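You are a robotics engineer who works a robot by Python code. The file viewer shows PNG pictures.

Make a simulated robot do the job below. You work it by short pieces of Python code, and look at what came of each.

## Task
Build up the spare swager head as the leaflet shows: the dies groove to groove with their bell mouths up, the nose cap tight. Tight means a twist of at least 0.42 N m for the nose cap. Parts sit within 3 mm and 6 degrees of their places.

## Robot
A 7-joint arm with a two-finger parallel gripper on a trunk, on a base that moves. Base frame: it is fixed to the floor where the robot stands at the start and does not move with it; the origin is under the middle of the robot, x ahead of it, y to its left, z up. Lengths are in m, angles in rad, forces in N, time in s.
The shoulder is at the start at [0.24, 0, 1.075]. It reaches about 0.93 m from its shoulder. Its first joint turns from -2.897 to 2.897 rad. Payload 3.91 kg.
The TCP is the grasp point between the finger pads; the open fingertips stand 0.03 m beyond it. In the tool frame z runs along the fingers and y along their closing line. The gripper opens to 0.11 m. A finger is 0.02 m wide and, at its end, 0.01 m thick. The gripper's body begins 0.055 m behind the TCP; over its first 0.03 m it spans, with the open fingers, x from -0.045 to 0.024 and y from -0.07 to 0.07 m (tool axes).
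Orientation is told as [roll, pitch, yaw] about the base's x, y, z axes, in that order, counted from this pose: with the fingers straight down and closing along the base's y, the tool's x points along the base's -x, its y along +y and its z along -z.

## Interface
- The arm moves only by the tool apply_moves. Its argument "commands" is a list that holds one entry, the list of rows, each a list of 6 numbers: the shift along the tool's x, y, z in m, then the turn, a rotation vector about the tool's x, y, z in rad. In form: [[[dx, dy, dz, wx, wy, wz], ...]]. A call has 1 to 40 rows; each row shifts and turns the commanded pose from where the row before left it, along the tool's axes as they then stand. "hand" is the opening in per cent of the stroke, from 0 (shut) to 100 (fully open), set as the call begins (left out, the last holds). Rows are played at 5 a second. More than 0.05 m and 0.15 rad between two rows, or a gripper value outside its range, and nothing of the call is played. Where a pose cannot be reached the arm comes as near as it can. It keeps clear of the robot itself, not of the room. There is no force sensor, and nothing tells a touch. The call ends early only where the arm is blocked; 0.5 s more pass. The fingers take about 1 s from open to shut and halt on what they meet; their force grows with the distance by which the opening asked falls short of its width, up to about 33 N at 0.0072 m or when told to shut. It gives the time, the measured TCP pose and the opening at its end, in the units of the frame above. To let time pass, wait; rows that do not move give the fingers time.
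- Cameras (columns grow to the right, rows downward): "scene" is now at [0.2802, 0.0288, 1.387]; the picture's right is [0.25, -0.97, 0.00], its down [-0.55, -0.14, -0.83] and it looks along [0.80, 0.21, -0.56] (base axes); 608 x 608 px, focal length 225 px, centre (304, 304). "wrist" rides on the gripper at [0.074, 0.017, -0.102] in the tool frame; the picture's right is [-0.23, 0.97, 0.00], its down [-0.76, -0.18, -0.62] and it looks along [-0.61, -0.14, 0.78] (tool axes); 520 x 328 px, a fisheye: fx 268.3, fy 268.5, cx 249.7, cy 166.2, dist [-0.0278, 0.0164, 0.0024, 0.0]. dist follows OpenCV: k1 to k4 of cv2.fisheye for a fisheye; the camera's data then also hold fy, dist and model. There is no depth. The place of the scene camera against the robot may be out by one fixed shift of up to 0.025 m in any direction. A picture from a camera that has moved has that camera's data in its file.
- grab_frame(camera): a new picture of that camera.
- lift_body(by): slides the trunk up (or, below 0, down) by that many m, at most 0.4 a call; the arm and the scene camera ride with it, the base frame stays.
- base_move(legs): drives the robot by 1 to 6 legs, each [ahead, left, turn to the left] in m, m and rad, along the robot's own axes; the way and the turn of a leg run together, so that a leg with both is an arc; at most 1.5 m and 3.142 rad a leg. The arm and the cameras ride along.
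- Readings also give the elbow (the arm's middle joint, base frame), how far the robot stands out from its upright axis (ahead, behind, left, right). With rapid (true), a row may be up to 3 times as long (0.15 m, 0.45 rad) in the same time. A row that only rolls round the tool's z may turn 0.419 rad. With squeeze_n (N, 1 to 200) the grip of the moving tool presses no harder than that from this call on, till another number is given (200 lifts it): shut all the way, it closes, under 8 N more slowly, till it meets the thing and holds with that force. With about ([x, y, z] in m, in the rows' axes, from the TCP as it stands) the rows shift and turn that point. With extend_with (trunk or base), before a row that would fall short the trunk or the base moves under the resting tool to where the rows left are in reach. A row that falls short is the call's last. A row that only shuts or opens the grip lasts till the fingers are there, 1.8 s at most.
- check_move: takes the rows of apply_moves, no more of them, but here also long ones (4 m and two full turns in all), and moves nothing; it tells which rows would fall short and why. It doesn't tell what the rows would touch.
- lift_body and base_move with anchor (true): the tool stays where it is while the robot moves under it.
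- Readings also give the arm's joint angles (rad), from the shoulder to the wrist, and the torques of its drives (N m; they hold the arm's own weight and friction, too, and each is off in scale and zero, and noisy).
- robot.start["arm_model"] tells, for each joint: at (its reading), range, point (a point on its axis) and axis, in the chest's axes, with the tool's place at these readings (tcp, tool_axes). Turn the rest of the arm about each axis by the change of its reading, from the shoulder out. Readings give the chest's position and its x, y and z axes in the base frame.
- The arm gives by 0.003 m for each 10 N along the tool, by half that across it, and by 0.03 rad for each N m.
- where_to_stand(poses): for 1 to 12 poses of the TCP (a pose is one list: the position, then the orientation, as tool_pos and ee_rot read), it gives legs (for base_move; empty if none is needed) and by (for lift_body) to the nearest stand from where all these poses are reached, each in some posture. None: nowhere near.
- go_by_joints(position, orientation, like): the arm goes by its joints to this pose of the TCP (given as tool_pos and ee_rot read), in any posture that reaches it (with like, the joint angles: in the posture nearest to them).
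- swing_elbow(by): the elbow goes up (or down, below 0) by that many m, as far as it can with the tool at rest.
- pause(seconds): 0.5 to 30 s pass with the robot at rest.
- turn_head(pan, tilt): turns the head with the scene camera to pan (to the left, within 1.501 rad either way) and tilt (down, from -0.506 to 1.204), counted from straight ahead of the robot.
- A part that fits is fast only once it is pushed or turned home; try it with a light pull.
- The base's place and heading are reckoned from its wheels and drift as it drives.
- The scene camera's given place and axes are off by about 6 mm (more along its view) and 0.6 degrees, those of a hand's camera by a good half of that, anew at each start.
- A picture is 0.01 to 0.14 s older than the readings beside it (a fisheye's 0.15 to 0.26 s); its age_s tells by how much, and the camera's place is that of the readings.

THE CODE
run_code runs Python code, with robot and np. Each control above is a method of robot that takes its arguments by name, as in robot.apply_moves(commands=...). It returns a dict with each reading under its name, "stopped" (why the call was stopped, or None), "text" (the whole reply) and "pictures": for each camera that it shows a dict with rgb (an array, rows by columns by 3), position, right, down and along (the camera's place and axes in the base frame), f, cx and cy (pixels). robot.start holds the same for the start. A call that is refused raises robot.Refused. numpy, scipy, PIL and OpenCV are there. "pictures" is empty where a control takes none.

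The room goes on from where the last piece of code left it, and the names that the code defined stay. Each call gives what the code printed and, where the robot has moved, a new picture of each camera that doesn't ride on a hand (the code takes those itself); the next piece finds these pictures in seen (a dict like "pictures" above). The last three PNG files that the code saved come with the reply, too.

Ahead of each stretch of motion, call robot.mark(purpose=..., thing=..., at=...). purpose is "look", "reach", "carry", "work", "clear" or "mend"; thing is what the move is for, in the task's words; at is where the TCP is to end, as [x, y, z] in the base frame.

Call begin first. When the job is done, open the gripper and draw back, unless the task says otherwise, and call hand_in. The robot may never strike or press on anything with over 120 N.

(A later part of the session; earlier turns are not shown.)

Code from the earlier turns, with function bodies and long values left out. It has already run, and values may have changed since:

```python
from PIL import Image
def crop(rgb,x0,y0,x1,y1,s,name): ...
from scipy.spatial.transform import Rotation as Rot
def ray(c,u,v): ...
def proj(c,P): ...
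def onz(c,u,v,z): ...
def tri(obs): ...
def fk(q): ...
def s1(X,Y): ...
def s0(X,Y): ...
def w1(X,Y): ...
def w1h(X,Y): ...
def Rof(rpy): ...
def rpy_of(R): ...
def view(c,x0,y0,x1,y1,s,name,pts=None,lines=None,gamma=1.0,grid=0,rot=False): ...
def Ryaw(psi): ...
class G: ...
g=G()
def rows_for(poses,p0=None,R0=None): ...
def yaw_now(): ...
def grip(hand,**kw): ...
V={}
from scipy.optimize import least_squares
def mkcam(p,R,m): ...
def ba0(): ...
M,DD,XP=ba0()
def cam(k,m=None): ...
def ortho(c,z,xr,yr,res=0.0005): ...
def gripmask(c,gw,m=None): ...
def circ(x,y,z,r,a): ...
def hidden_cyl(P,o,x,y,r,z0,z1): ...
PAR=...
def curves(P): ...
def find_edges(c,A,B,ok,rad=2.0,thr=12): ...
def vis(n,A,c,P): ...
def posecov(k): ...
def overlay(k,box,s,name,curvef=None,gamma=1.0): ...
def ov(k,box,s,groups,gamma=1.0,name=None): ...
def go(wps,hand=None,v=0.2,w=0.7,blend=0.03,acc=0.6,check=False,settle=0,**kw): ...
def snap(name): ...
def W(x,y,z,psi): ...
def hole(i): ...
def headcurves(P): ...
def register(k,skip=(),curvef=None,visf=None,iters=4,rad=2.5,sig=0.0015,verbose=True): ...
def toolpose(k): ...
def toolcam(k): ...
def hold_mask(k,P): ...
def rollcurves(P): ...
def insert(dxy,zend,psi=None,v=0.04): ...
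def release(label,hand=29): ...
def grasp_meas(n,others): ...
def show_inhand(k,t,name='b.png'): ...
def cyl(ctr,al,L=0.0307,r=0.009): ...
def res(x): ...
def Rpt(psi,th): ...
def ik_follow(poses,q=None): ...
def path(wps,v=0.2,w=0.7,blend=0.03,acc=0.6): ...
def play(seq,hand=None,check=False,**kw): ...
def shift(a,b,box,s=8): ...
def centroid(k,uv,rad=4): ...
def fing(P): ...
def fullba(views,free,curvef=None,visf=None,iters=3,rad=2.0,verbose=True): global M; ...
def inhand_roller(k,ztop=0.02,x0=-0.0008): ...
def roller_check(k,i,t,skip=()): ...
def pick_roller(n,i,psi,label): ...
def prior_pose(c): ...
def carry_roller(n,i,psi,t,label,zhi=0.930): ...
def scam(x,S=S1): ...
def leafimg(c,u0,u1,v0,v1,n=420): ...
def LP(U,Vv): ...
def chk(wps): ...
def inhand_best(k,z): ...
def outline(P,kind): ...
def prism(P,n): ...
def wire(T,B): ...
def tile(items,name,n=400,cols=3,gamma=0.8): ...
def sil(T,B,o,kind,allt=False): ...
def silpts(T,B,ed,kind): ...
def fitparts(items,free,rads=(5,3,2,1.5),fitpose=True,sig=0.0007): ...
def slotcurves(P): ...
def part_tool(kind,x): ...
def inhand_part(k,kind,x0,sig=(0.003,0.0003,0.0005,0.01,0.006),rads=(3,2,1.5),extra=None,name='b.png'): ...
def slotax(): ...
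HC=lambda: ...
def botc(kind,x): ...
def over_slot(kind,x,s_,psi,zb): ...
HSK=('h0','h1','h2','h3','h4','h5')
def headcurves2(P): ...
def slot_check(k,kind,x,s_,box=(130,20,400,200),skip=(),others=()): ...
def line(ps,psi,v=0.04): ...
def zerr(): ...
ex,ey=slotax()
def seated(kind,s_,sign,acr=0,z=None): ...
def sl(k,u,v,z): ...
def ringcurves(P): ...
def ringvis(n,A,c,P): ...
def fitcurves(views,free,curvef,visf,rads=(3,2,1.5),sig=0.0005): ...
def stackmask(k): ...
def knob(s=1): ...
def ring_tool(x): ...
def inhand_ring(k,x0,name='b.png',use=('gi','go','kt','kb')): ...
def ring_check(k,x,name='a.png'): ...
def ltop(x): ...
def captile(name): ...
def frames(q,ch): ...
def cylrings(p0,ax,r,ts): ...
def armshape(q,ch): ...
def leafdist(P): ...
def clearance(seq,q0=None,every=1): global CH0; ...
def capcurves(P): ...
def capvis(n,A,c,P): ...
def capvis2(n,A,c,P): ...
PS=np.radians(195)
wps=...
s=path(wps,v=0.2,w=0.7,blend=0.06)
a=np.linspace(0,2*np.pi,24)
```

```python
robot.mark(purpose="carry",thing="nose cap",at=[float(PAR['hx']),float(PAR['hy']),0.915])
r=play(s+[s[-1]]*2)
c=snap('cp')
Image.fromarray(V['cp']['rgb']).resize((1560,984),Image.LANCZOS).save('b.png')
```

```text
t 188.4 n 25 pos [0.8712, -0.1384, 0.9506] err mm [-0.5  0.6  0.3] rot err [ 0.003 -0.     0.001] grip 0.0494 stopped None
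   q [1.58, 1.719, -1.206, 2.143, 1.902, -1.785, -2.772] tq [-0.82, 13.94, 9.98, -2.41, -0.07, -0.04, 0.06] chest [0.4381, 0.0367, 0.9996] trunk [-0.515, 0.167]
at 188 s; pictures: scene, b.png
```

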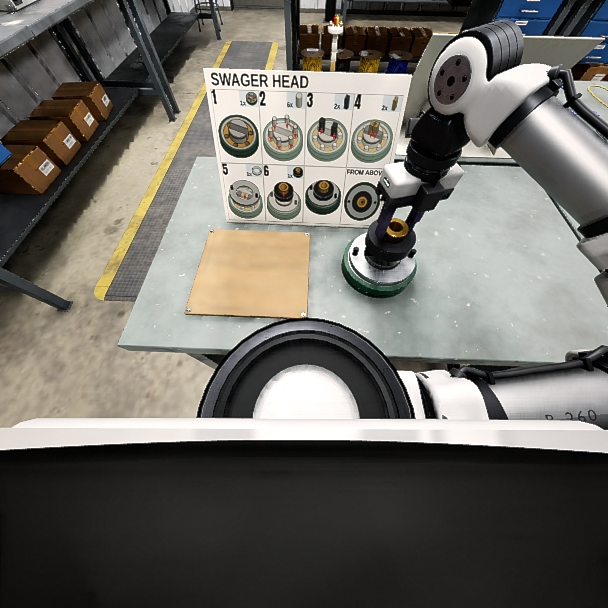

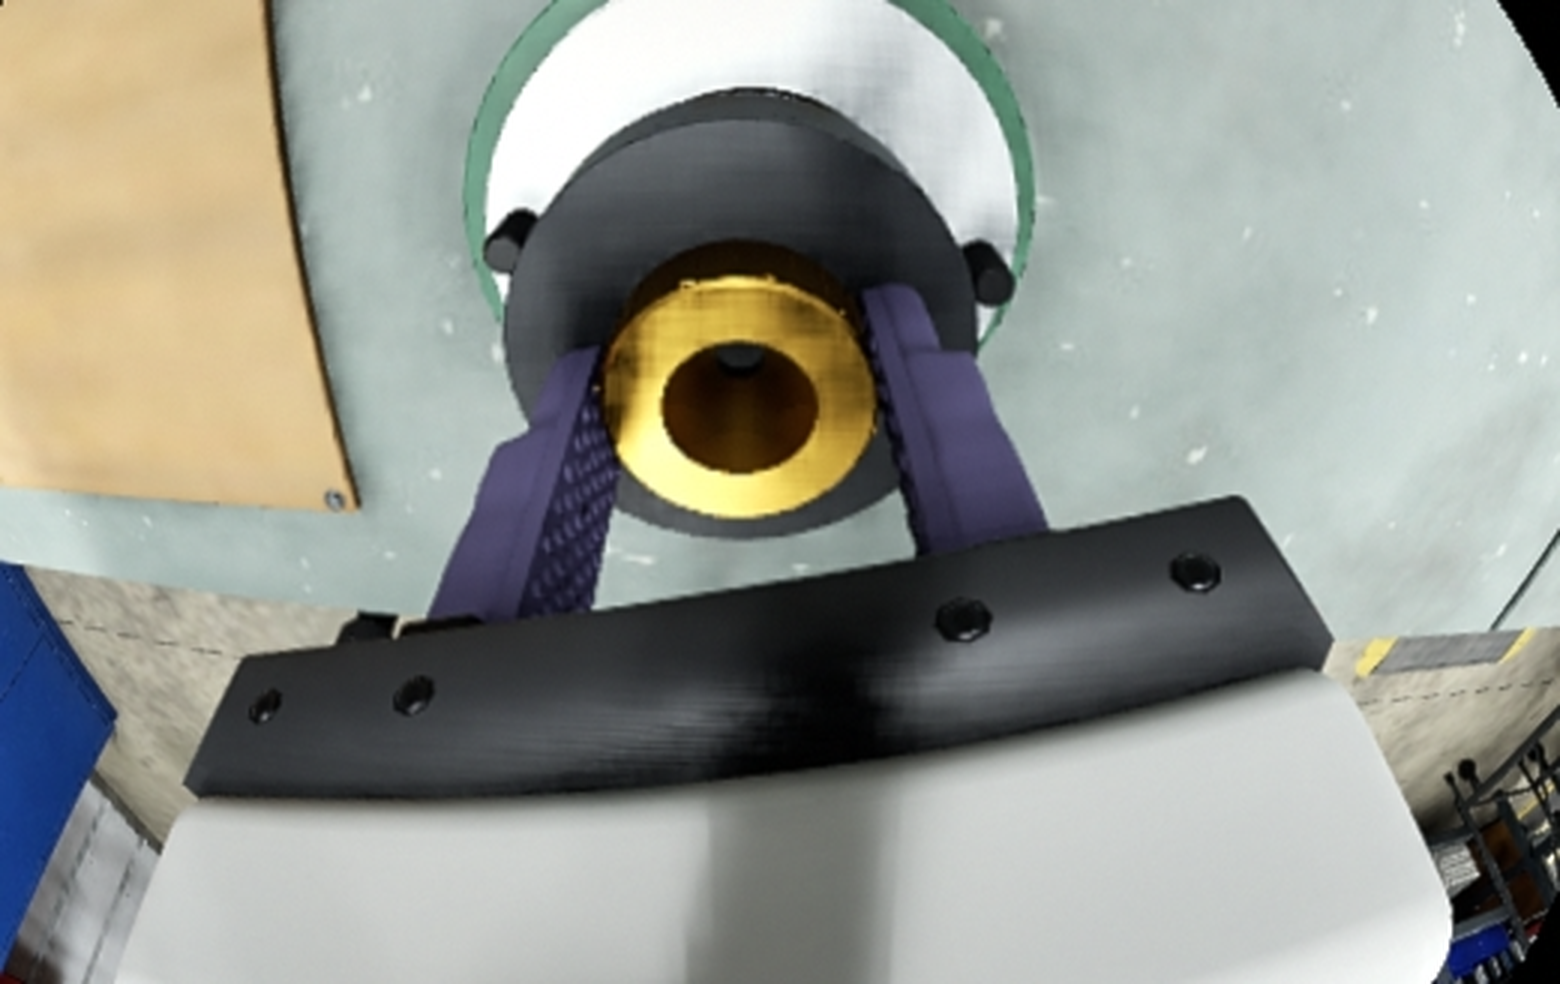

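```python
print(HSK)
print({k:PAR[k] for k in PAR if k[0]=='g'})
for k in('gr','gup'): print(k,toolpose(k)[0],DD[k]*1000)
im=Image.new('RGB',(1400,1320))
for j,k in enumerate(('gr','gup')):
    im.paste(ov(k,(70,0,420,165),4,[[A for A,B in headcurves2(PAR).values()]],0.9,None) or Image.new('RGB',(10,10)),(0,660*j))
im.save('a.png')
```

```text
('h0', 'h1', 'h2', 'h3', 'h4', 'h5')
{'gx': np.float64(0.9322352698127612), 'gy': np.float64(-0.4076062438351339), 'gz': np.float64(0.8157439026102798), 'gri': np.float64(0.04152443599257471), 'gro': np.float64(0.07353707621907016), 'gzb': np.float64(0.8005211839710034), 'ga': np.float64(1.890548088396684), 'gk': np.float64(0.06284448874107841), 'gkz': np.float64(0.8345697200201379), 'gkr': np.float64(0.0057552744813509785)}
gr [ 0.8733 -0.0779  0.8832] [0. 0. 0. 0. 0. 0.]
gup [ 0.8723 -0.0773  0.9219] [0. 0. 0. 0. 0. 0.]
at 188 s; pictures: a.png
```

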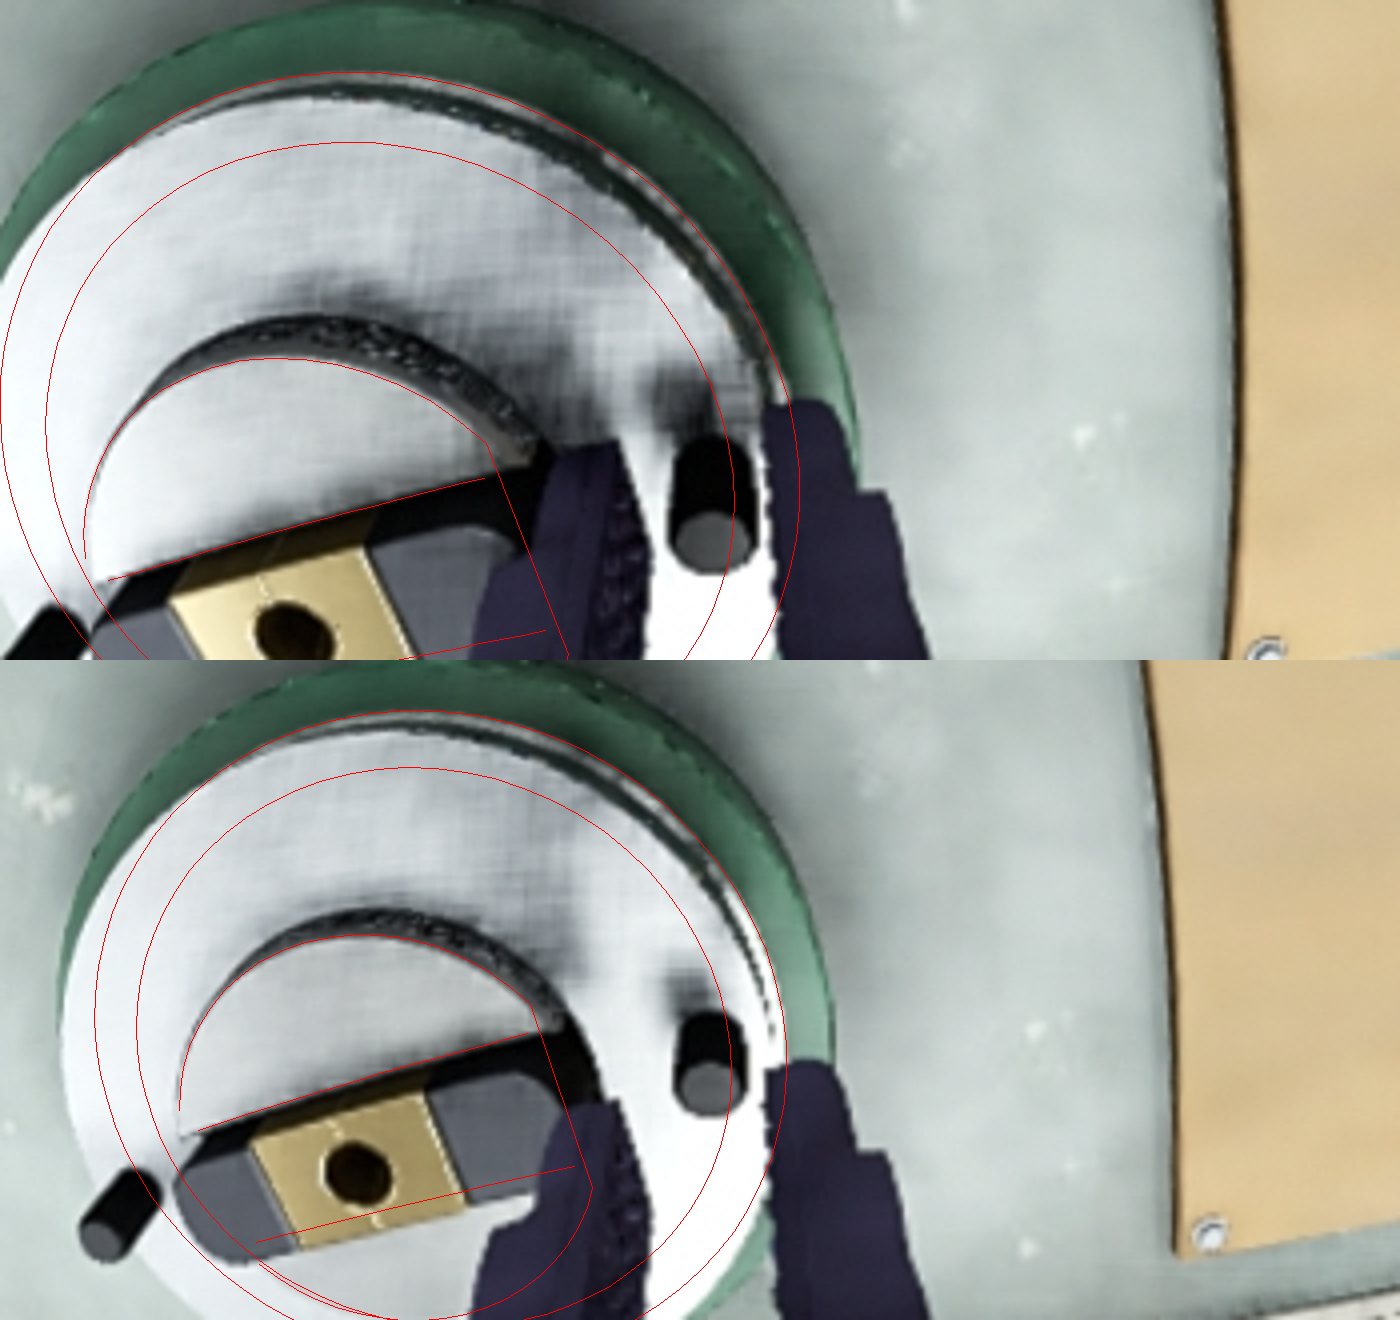

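```python
PARring=dict((k,PAR[k]) for k in PAR if k[0]=='g')
PAR.update(gx=PAR['hx'],gy=PAR['hy'],gz=0.8515,gkz=0.8515+0.0188,ga=PAR['asl']+np.pi/2,rh=0.0865,zh=0.828)
def asmcurves(P):
    a=np.linspace(0,2*np.pi,120,endpoint=False)
    C={n:v for n,v in ringcurves(P).items() if n in('go','kt1','kt-1')}
    C['go']=(circ(P['gx'],P['gy'],P['gz'],P['gro'],a),circ(P['gx'],P['gy'],P['gz'],P['gro'],a+1e-3))
    C['H']=(circ(P['hx'],P['hy'],P['zh'],P['rh'],a),circ(P['hx'],P['hy'],P['zh'],P['rh'],a+1e-3))
    H=headcurves2(P)
    for n in H:
        if n!='ri': C[n]=H[n]
    return C
print(asmcurves(PAR).keys())
im=Image.new('RGB',(1400,1320))
for j,k in enumerate(('gup','cp')):
    im.paste(ov(k,(70,0,420,165),4,[[A for A,B in asmcurves(PAR).values()]],0.9,None),(0,660*j))
im.save('a.png')
im=Image.new('RGB',(1500,1200))
for j,k in enumerate(('f0','f1','f2','f3','v2','Ar')):
    c=cam(k); u=proj(c,asmcurves(PAR)['H'][0]); m=u.mean(0); x0=int(np.clip(m[0]-125,0,270)); y0=int(np.clip(m[1]-66,0,195))
    im.paste(ov(k,(x0,y0,x0+250,y0+133),3,[[asmcurves(PAR)['H'][0]]],0.9,None),(750*(j%2),400*(j//2)))
im.save('b.png')
```

```text
dict_keys(['go', 'kt-1', 'kt1', 'H', 'ro', 'sp', 'sl-1', 'sl1'])
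at 188 s; pictures: a.png, b.png
```

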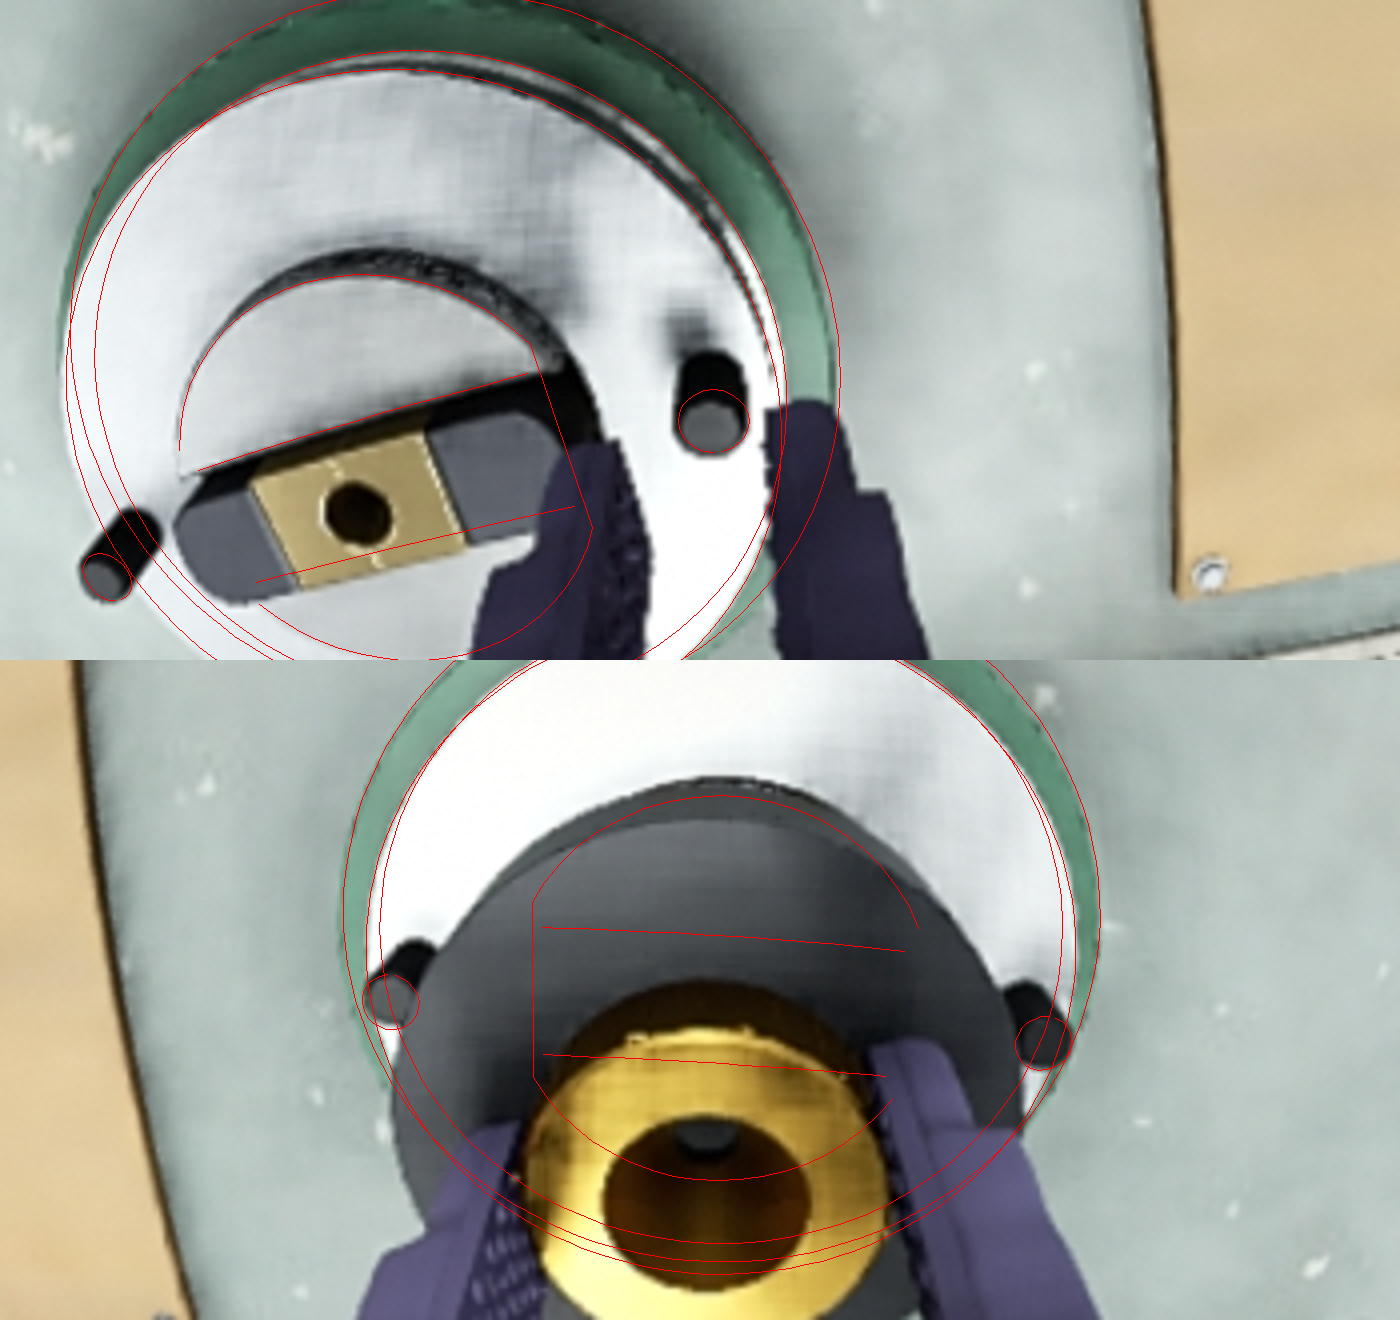

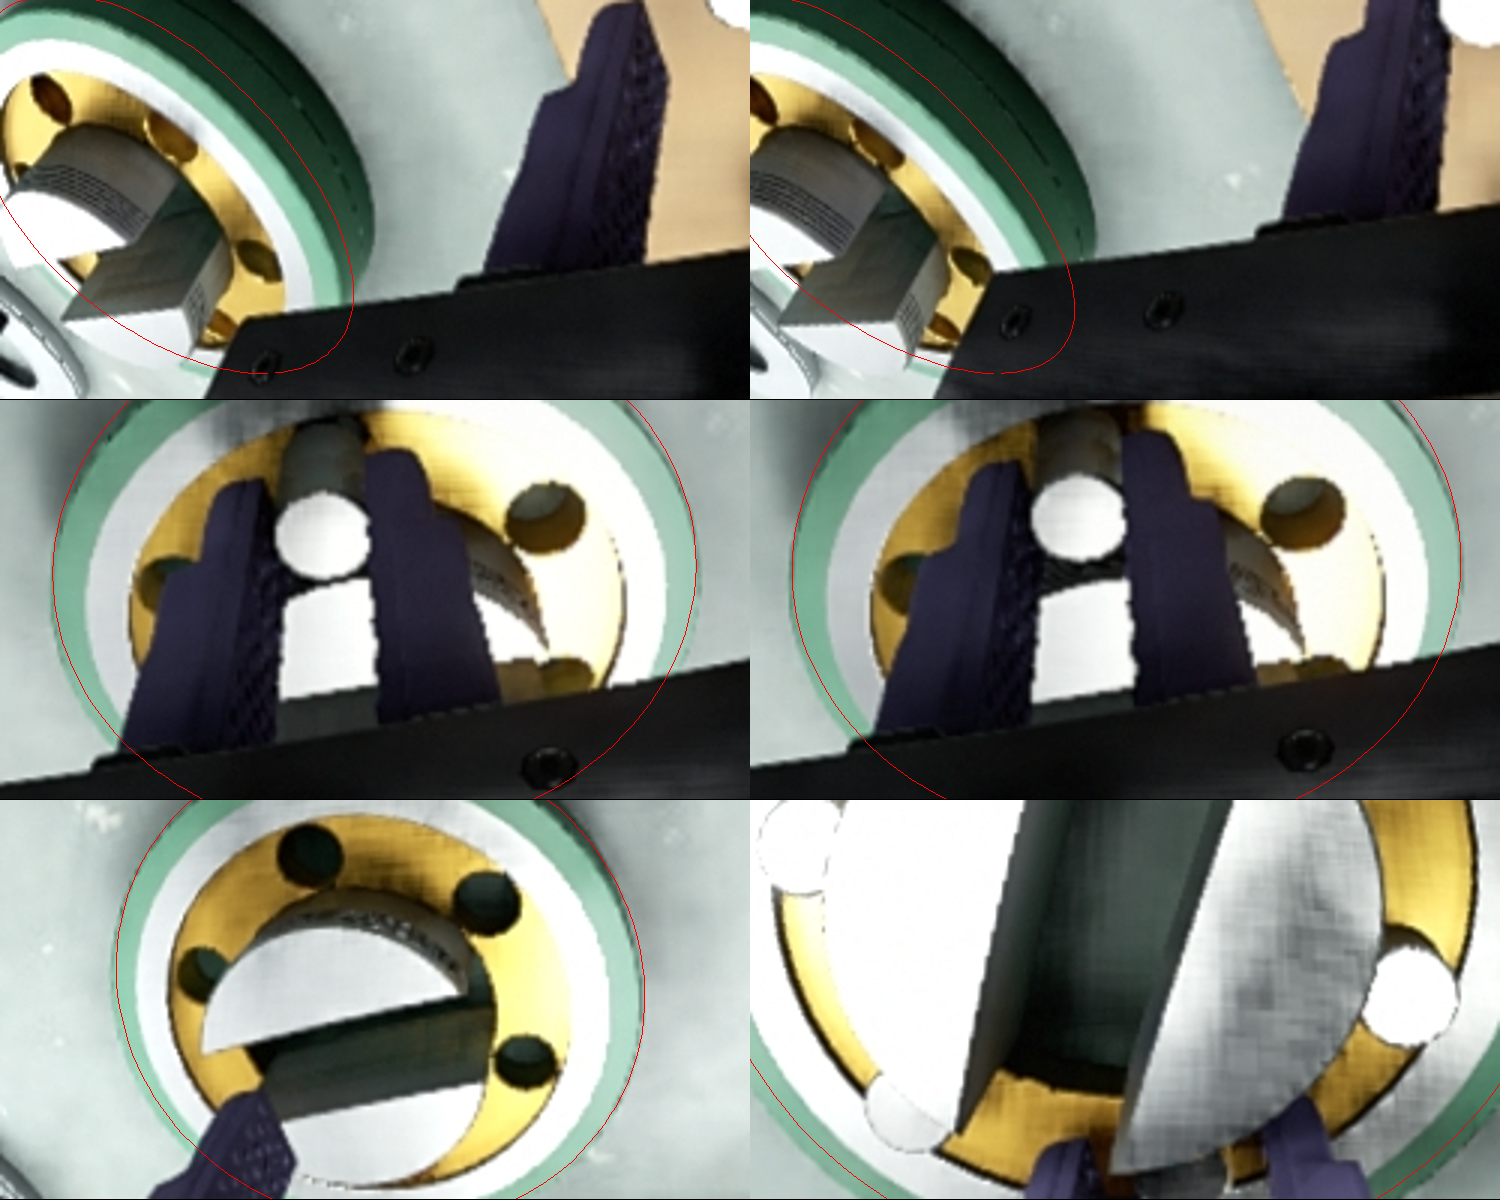

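```python
PAR.update(rh=0.084,zh=0.8355)
def Hc(P):
    C=asmcurves(P); return {n:C[n] for n in('H','ro')}
def Hvis(n,A,c,P):
    return ~hidden_cyl(A,c['position'],P['hx'],P['hy'],P['rs']+0.004,P['zc'],P['zs']+0.002)
fitcurves(['f0','f1','f2','f3','v2'],['rh','zh'],Hc,Hvis,rads=(2.5,1.5),sig=0.0003)
def asmvis(n,A,c,P):
    o=c['position']; ctr=A.mean(0)
    facing=((A[:,:2]-ctr[:2])*(o[:2]-A[:,:2])).sum(1)/np.linalg.norm(A[:,:2]-ctr[:2],axis=1)/np.linalg.norm(o[:2]-A[:,:2],axis=1)
    ok=np.ones(len(A),bool)
    if n[:2]=='kt': ok=facing<0.1
    if n in('H','ro'): ok&=~hidden_cyl(A,o,P['gx'],P['gy'],P['gro']+0.0012,P['zr']+0.003,P['gz'])
    if n in('H','ro','go'):
        for s in(-1,1): ok&=~hidden_cyl(A,o,P['gx']+s*P['gk']*np.cos(P['ga']),P['gy']+s*P['gk']*np.sin(P['ga']),0.009,P['gz'],P['gkz']+0.002)
    if n[:2] in('sp','sl'):
        ok&=((A[:,:2]-[P['hx'],P['hy']])@ex[:2])*((o[:2]-[P['hx'],P['hy']])@ex[:2])>0
    return ok
fitcurves(['gr','gup'],['gx','gy','gz','gro','ga','gk','gkz'],asmcurves,asmvis,rads=(2,1.5,1.5),sig=0.001)
print('ring centre - head',(PAR['gx']-PAR['hx'])*1000,(PAR['gy']-PAR['hy'])*1000)
```

```text
f0 [ 0.1 -0.4  0.5] {'H': (35, 0.26), 'ro': (23, 0.14)}
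f1 [ 0.  -0.3  0.4] {'H': (25, 0.34), 'ro': (15, 0.07)}
f2 [-0.1  0.1 -0.1] {'H': (59, 0.23), 'ro': (36, 0.16)}
f3 [0.2 0.4 0.1] {'H': (57, 0.42), 'ro': (35, 0.31)}
v2 [-0.1 -0.1  0. ] {'H': (98, 0.4), 'ro': (65, 0.16)}
{'rh': 0.0842, 'zh': 0.8351}
gr [ 0.4 -0.2  0. ] {'go': (65, 0.14), 'kt-1': (13, 0.26), 'kt1': (7, 0.15), 'H': (31, 0.37), 'ro': (19, 0.38), 'sp': (15, 0.4), 'sl-1': (20, 0.1)}
gup [ 0.4  0.4 -1.7] {'go': (79, 0.1), 'kt-1': (13, 0.12), 'kt1': (10, 0.15), 'H': (39, 0.29), 'ro': (20, 0.22), 'sp': (20, 0.29), 'sl-1': (20, 0.11)}
{'gx': 0.872, 'gy': -0.14, 'gz': 0.8507, 'gro': 0.0736, 'ga': 87.9909, 'gk': 0.063, 'gkz': 0.8695}
ring centre - head 0.5568070963687388 -0.4806813826315204
at 188 s; pictures: none, as the robot has not moved
```

```python
def cap_tool(x,n=90):
    # x: centre of the cap's shoulder (body top) in the tool frame, tilt about tool x,y
    Rr=Rot.from_rotvec([x[3],x[4],0]).as_matrix(); a=np.linspace(0,2*np.pi,n,endpoint=False); C={}
    hb=PAR['cz1']-PAR['cz0']; hn=PAR['cz2']-PAR['cz1']
    for nme,z,r_ in(('c0',hb,PAR['cr']),('c1',0,PAR['cr']),('n2',-hn,PAR['cn']),('nb',-hn,PAR['cb'])):
        C[nme]=(circ(0,0,z,r_,a)@Rr.T+x[:3],circ(0,0,z,r_,a+1e-3)@Rr.T+x[:3])
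    return C
def fit_cap(k,x0,rads=(2.5,1.5),verbose=True):
    c=toolcam(k); c['mask']=gripmask(c,V[k]['gw']); x=np.array(x0,float); o=c['position']
    for rad in rads:
        E={}
        for n,(A,B) in cap_tool(x).items():
            ctr=A.mean(0); facing=((A[:,:2]-ctr[:2])*(o[:2]-A[:,:2])).sum(1)/np.linalg.norm(A[:,:2]-ctr[:2],axis=1)/np.linalg.norm(o[:2]-A[:,:2],axis=1)
            ok=np.ones(len(A),bool)
            if n=='c0': ok=facing>0.55
            if n=='n2': ok=facing<0
            if n=='c1': ok=(facing>-0.5)|(facing<-0.9)
            i,q,nn=find_edges(c,A,B,ok,rad,thr=8)
            if len(i)>=3: E[n]=(i,q[i],nn[i])
        def res(y,rep=False):
            C=cap_tool(y); out=[(y[:3]-x0[:3])/0.003,(y[3:]-x0[3:])/0.05]; rp={}
            for n,(i,q,nn) in E.items():
                e=((proj(c,C[n][0][i])-q)*nn).sum(1); rp[n]=(len(i),round(float(np.median(np.abs(e))),2)); e=e/0.35; out.append(np.sign(e)*np.sqrt(np.log1p(e*e))*0.7)
            if rep: print(k,rp,(y[:3]*1000).round(2),np.degrees(y[3:]).round(2))
            return np.concatenate(out)
        x=least_squares(res,x,x_scale=[1e-3]*3+[0.02]*2).x
    if verbose: res(x,True)
    return x
x00=np.array([-0.0007,0,0.0333,0,0])
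xg=fit_cap('cg',x00+[0,0.0007,0,0,0]); xc=fit_cap('cc',x00); xp=fit_cap('cp',x00)
def cap_check(k,x,name='a.png'):
    C=cap_tool(x); hold_mask(k,np.vstack([A for A,B in C.values()]))
    p,R=register(k,skip=('sp','sl-1','sl1'),curvef=asmcurves,visf=asmvis,sig=0.001)
    b=p+R@C['c0'][0].mean(0); nrm=R@Rot.from_rotvec([x[3],x[4],0]).as_matrix()@[0,0,-1]
    print('tool',p,'cmd',g.p,'cap rim centre',b,'need mm',((HC()-b)[:2]*1000).round(2),'normal',nrm.round(4))
    ov(k,(120,0,380,200),5,[[A for n,(A,B) in asmcurves(PAR).items() if n[0]!='s'],[A@R.T+p for A,B in C.values()]],0.8,name)
    return (HC()-b)[:2],b,nrm
need,b,nrm=cap_check('cp',xp)
```

```text
cg {'c0': (12, 0.07), 'c1': (55, 0.18), 'n2': (54, 0.15), 'nb': (90, 0.1)} [-0.68  0.69 33.37] [ 0.33 -0.16]
cc {'c0': (12, 0.13), 'c1': (47, 0.16), 'n2': (33, 0.11), 'nb': (90, 0.08)} [-0.89 -0.07 33.18] [ 0.24 -0.22]
cp {'c0': (4, 0.18), 'c1': (52, 0.2), 'n2': (33, 0.12), 'nb': (90, 0.09)} [-0.92 -0.06 33.25] [ 0.39 -0.22]
{'go': (38, 0.15), 'kt-1': (9, 0.09), 'kt1': (9, 0.16), 'H': (37, 0.55)}
d [ 0.1343 -0.1459 -0.3638 -0.0689  0.0041  0.168 ]
tool [ 0.8714 -0.1382  0.9499] cmd [ 0.8717 -0.139   0.9503] cap rim centre [ 0.8704 -0.138   0.8899] need mm [ 1.03 -1.49] normal [ 0.0049 -0.0091  0.9999]
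at 188 s; pictures: a.png
```

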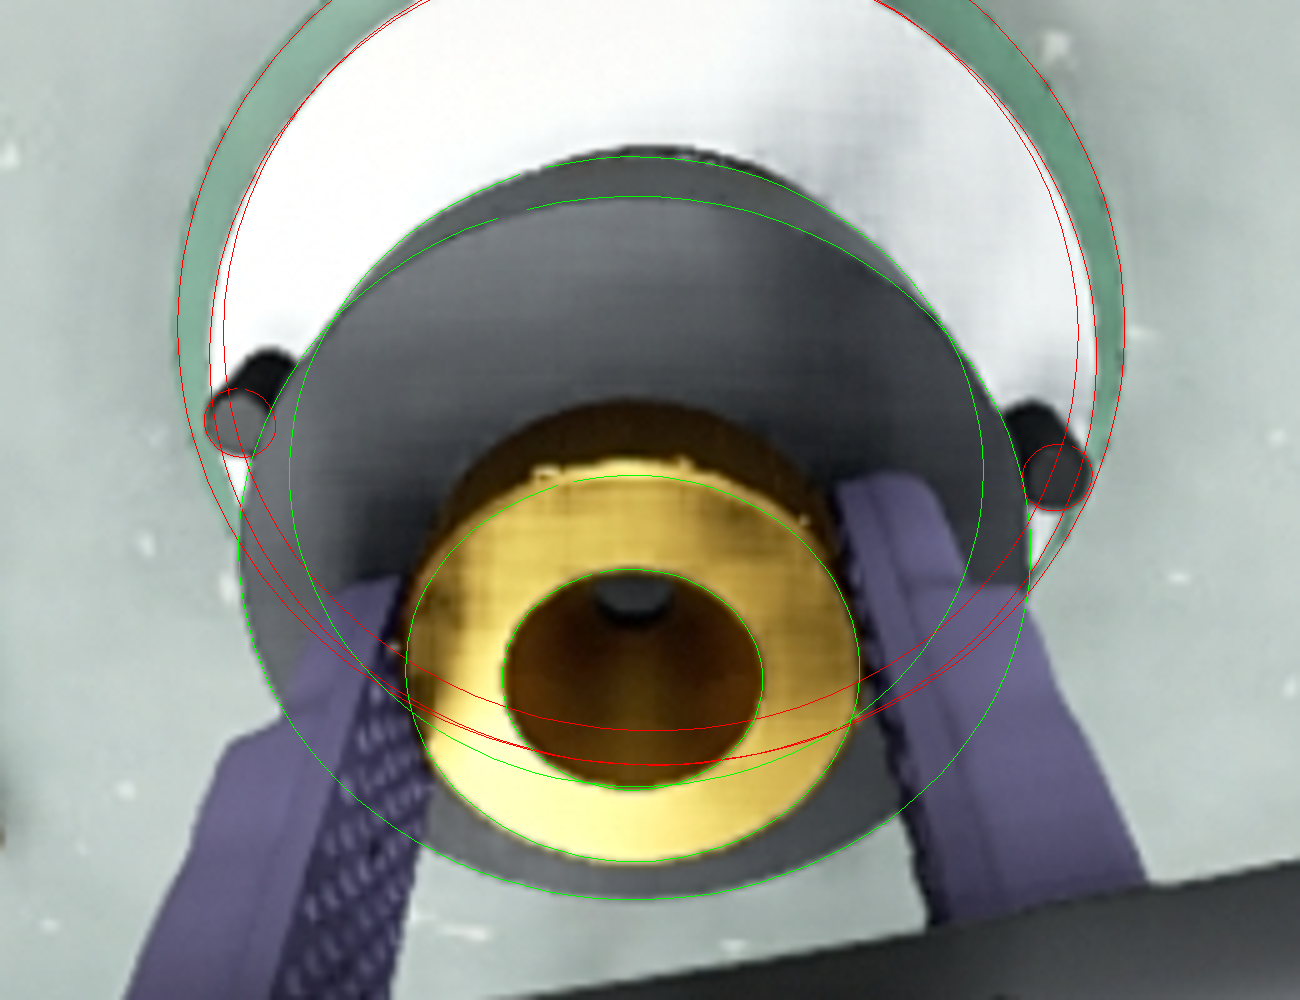

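```python
xy=g.p[:2]+need
r=go([(xy[0],xy[1],0.944,PS),(xy[0],xy[1],0.9365,PS)],v=0.04,settle=2)
c=snap('cp2'); xp=fit_cap('cp2',xp); need,b,nrm=cap_check('cp2',xp)
```

```text
t 189.4 n 5 pos [0.873, -0.1384, 0.9369] err mm [0.3 2.1 0.4] rot err [ 0.003 -0.     0.001] grip 0.0494 stopped None
   q [1.581, 1.698, -1.23, 2.152, 1.873, -1.775, -2.773] tq [-0.12, 13.49, 10.27, -2.84, -0.02, -0.1, 0.08] chest [0.4381, 0.0367, 0.9996] trunk [-0.515, 0.167]
cp2 {'c0': (12, 0.09), 'c1': (51, 0.2), 'n2': (33, 0.15), 'nb': (90, 0.07)} [-0.94 -0.06 33.26] [ 0.41 -0.23]
{'go': (44, 0.18), 'kt-1': (8, 0.21), 'kt1': (12, 0.19), 'H': (36, 0.67)}
d [ 0.1219 -0.5717 -0.1751 -0.1141 -0.0245  0.2274]
tool [ 0.873  -0.1396  0.9369] cmd [ 0.8727 -0.1405  0.9365] cap rim centre [ 0.872  -0.1394  0.8769] need mm [-0.56 -0.09] normal [ 0.0052 -0.0096  0.9999]
at 189 s; pictures: scene, a.png
```

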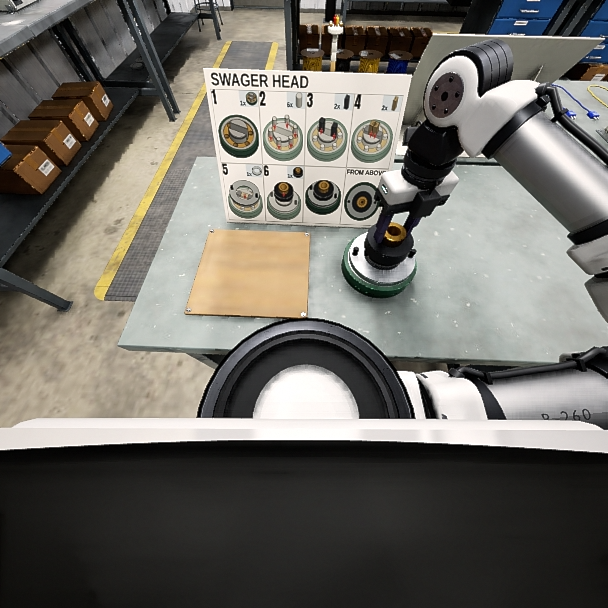

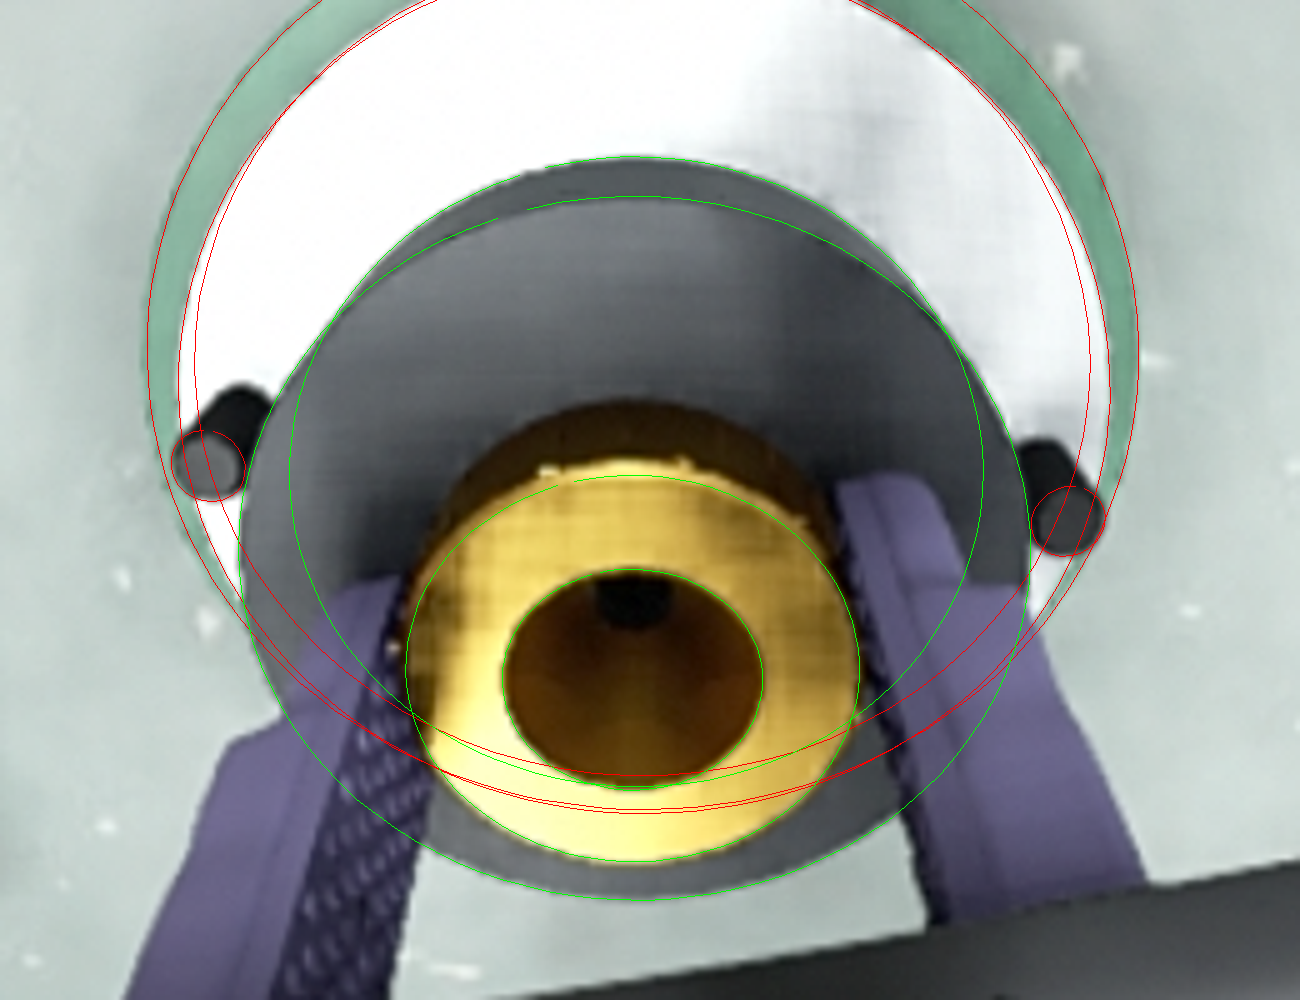

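```python
xy=g.p[:2]+need*0.8
r=go([(xy[0],xy[1],0.9335,PS),(xy[0],xy[1],0.9285,PS)],v=0.03)
e=r['tool_pos'][2]-g.p[2]
if e<0.0015:
    r=go([(xy[0],xy[1],0.921,PS)],v=0.025,settle=1)
c=snap('cp3'); xp=fit_cap('cp3',xp); need,b,nrm=cap_check('cp3',xp)
```

```text
t 190.7 n 2 pos [0.872, -0.14, 0.9298] err mm [-0.3  0.5  1.3] rot err [ 0.003 -0.     0.001] grip 0.0494 stopped None
   q [1.588, 1.691, -1.251, 2.166, 1.855, -1.759, -2.775] tq [0.1, 12.69, 9.87, -2.36, 0.01, -0.08, 0.02] chest [0.4389, 0.0373, 1.0026] trunk [-0.515, 0.167]
t 191.4 n 3 pos [0.8718, -0.1399, 0.9222] err mm [-0.5  0.6  1.2] rot err [ 0.003 -0.     0.001] grip 0.0494 stopped None
   q [1.59, 1.681, -1.265, 2.173, 1.84, -1.752, -2.773] tq [-0.02, 13.04, 9.29, -2.34, -0.08, -0.01, 0.02] chest [0.4389, 0.0373, 1.0026] trunk [-0.515, 0.167]
cp3 {'c0': (12, 0.11), 'c1': (50, 0.16), 'n2': (33, 0.15), 'nb': (90, 0.09)} [-0.93 -0.06 33.26] [ 0.42 -0.27]
{'go': (46, 0.18), 'kt-1': (9, 0.13), 'kt1': (13, 0.24), 'H': (38, 0.86)}
d [ 0.3037 -0.0925  0.6457 -0.0459  0.0241  0.033 ]
tool [ 0.8719 -0.1398  0.9231] cmd [ 0.8723 -0.1405  0.921 ] cap rim centre [ 0.8709 -0.1396  0.8632] need mm [0.5  0.12] normal [ 0.0057 -0.0095  0.9999]
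at 191 s; pictures: scene, a.png
```

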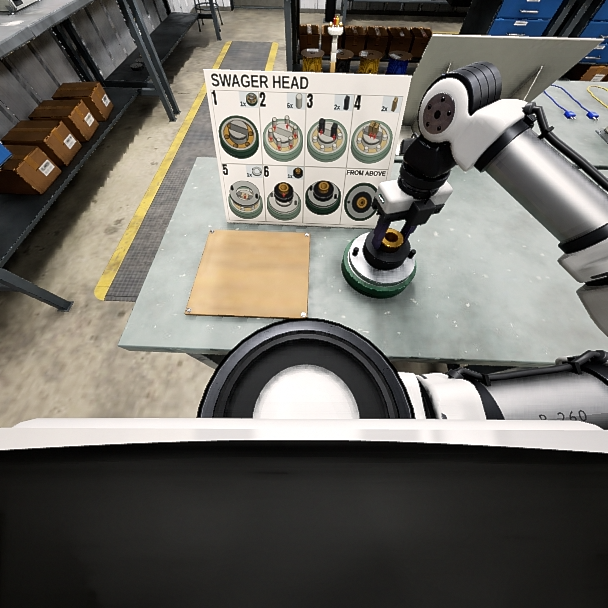

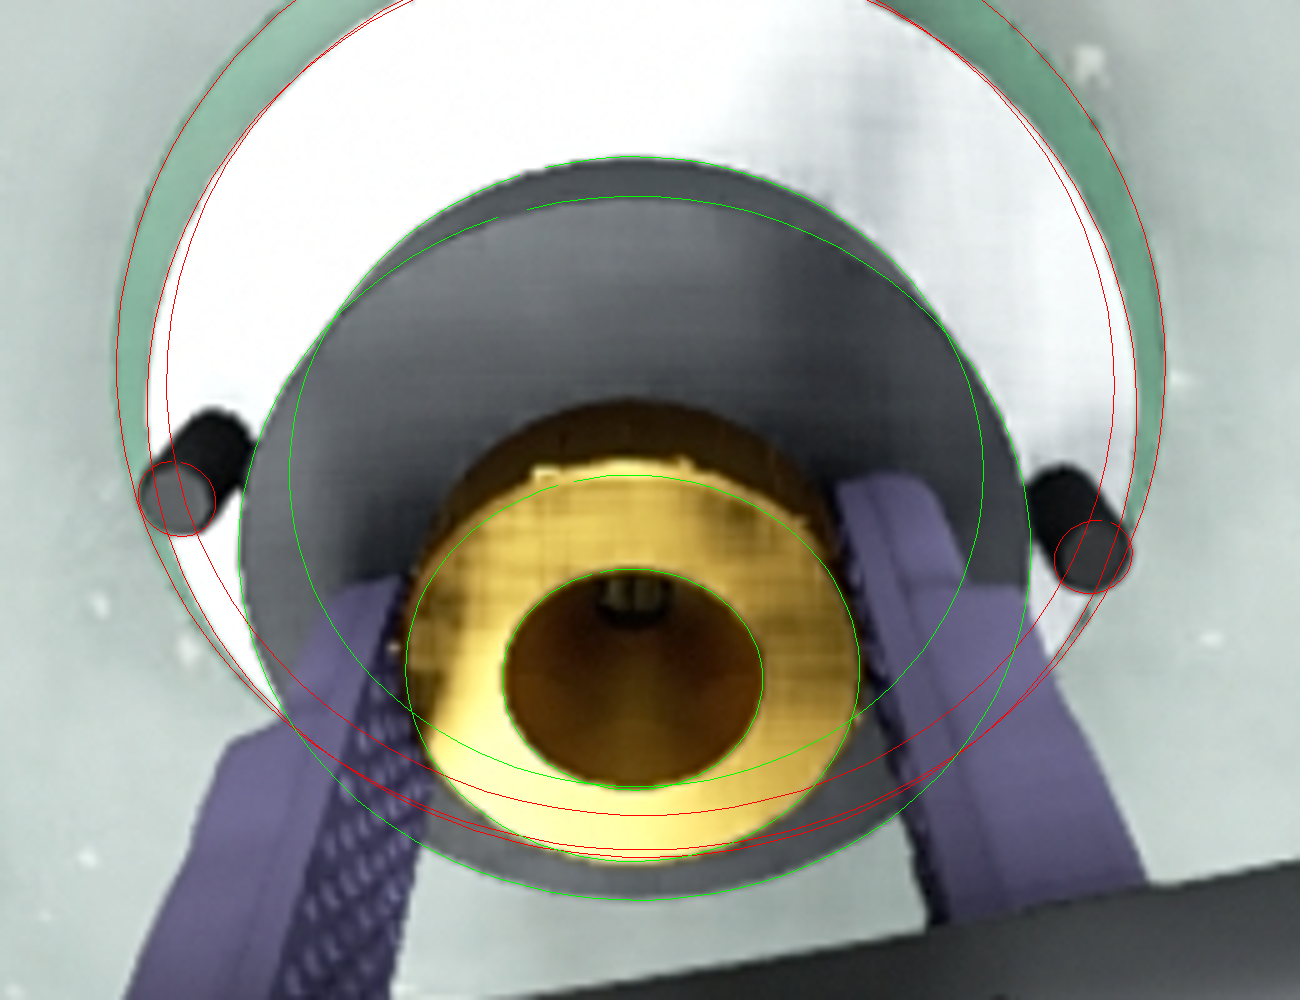

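```python
xy=g.p[:2]+need*0.6
for z in(0.9165,0.9135):
    r=go([(xy[0],xy[1],z,PS)],v=0.02,settle=1)
    if zerr()>0.0021: break
c=snap('cp4'); xp=fit_cap('cp4',xp); need,b,nrm=cap_check('cp4',xp)
```

```text
t 192.1 n 3 pos [0.8738, -0.1399, 0.9175] err mm [1.2 0.6 1. ] rot err [ 0.001 -0.001  0.001] grip 0.0494 stopped None
   q [1.588, 1.674, -1.274, 2.178, 1.829, -1.749, -2.772] tq [0.55, 12.84, 9.78, -3.08, -0.45, -0.19, 0.08] chest [0.4388, 0.0375, 1.0026] trunk [-0.515, 0.167]
t 192.6 n 2 pos [0.8738, -0.1399, 0.9175] err mm [1.2 0.6 4. ] rot err [ 0.    -0.001 -0.001] grip 0.0494 stopped None
   q [1.588, 1.674, -1.274, 2.178, 1.827, -1.749, -2.77] tq [0.82, 11.9, 7.08, -1.68, 0.07, -0.55, 0.09] chest [0.4388, 0.0374, 1.0028] trunk [-0.515, 0.167]
cp4 {'c0': (12, 0.13), 'c1': (51, 0.19), 'n2': (33, 0.17), 'nb': (90, 0.1)} [-0.92 -0.02 33.59] [ 0.22 -0.1 ]
{'go': (45, 0.13), 'kt-1': (8, 0.13), 'kt1': (13, 0.19), 'H': (37, 0.75)}
d [-0.8588  0.4195 -0.4816 -0.1562  0.1423 -0.1248]
tool [ 0.8723 -0.1391  0.9175] cmd [ 0.8726 -0.1405  0.9135] cap rim centre [ 0.8714 -0.1392  0.8572] need mm [ 0.01 -0.27] normal [ 0.0014 -0.0037  1.    ]
at 193 s; pictures: scene, a.png
```

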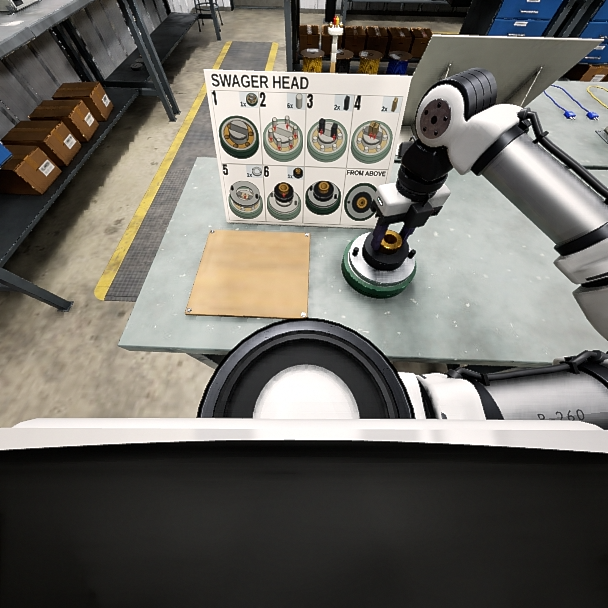

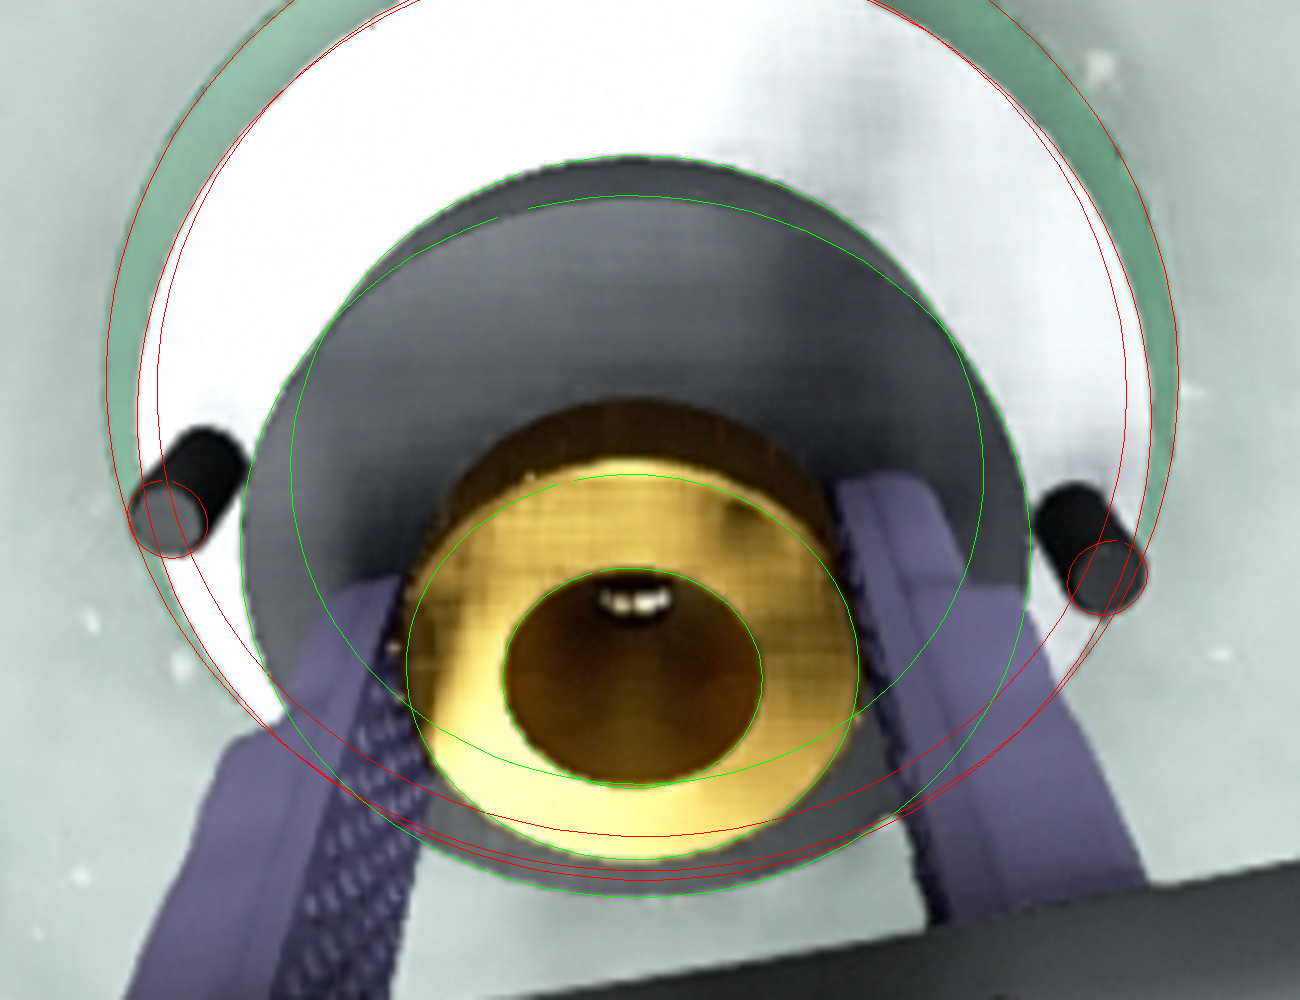

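```python
CC=np.array([0.8715,-0.1404]); ECC=0.00095
def screw(deg,z1,step=0.145,settle=1,check=False,ease=True):
    p0=g.p.copy(); a0=g.psi; A=np.radians(deg); n=int(np.ceil(abs(A)/step))
    f=np.linspace(0,1,n+1)[1:]
    if ease and n>4:
        w_=np.r_[0.5,np.ones(n-1),0.5]; f=np.cumsum(w_)/w_.sum()
    orb=lambda a: CC+ECC*np.array([-np.cos(a),-np.sin(a)])
    d0=p0[:2]-orb(a0)
    seq=[np.r_[orb(a0-A*t)+d0*max(0,1-4*t),p0[2]+(z1-p0[2])*min(1,t*1.0),a0-A*t] for t in f]
    return play(seq+[seq[-1]]*settle,check=check)
print(screw(150,0.9138,check=True))
robot.mark(purpose="work",thing="nose cap",at=[float(PAR['hx']),float(PAR['hy']),0.914])
r=screw(150,0.9138)
c=snap('s1'); xp=fit_cap('s1',xp); need,b,nrm=cap_check('s1',xp)
```

```text
every row is in reach
t 197.0 n 21 pos [0.8709, -0.1406, 0.9168] err mm [0.1 0.5 3. ] rot err [-0.001 -0.001  0.006] grip 0.0494 stopped None
   q [1.644, 1.881, -1.368, 2.178, 1.937, -1.553, -0.225] tq [1.4, 11.87, 6.54, -2.66, -0.29, -0.94, 0.15] chest [0.4379, 0.0361, 0.9997] trunk [-0.515, 0.167]
s1 {'c0': (12, 0.08), 'c1': (47, 0.17), 'n2': (33, 0.14), 'nb': (90, 0.11)} [-0.91 -0.05 33.64] [0.31 0.04]
{'go': (49, 0.12), 'kt-1': (13, 0.62), 'H': (43, 0.56)}
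d [ 0.4363  1.0498 -0.4166  0.1256  0.0454  0.3007]
tool [ 0.8711 -0.1394  0.9166] cmd [ 0.8708 -0.1411  0.9138] cap rim centre [ 0.872  -0.139   0.8563] need mm [-0.55 -0.47] normal [-0.0045  0.0064  1.    ]
at 197 s; pictures: scene, a.png
```

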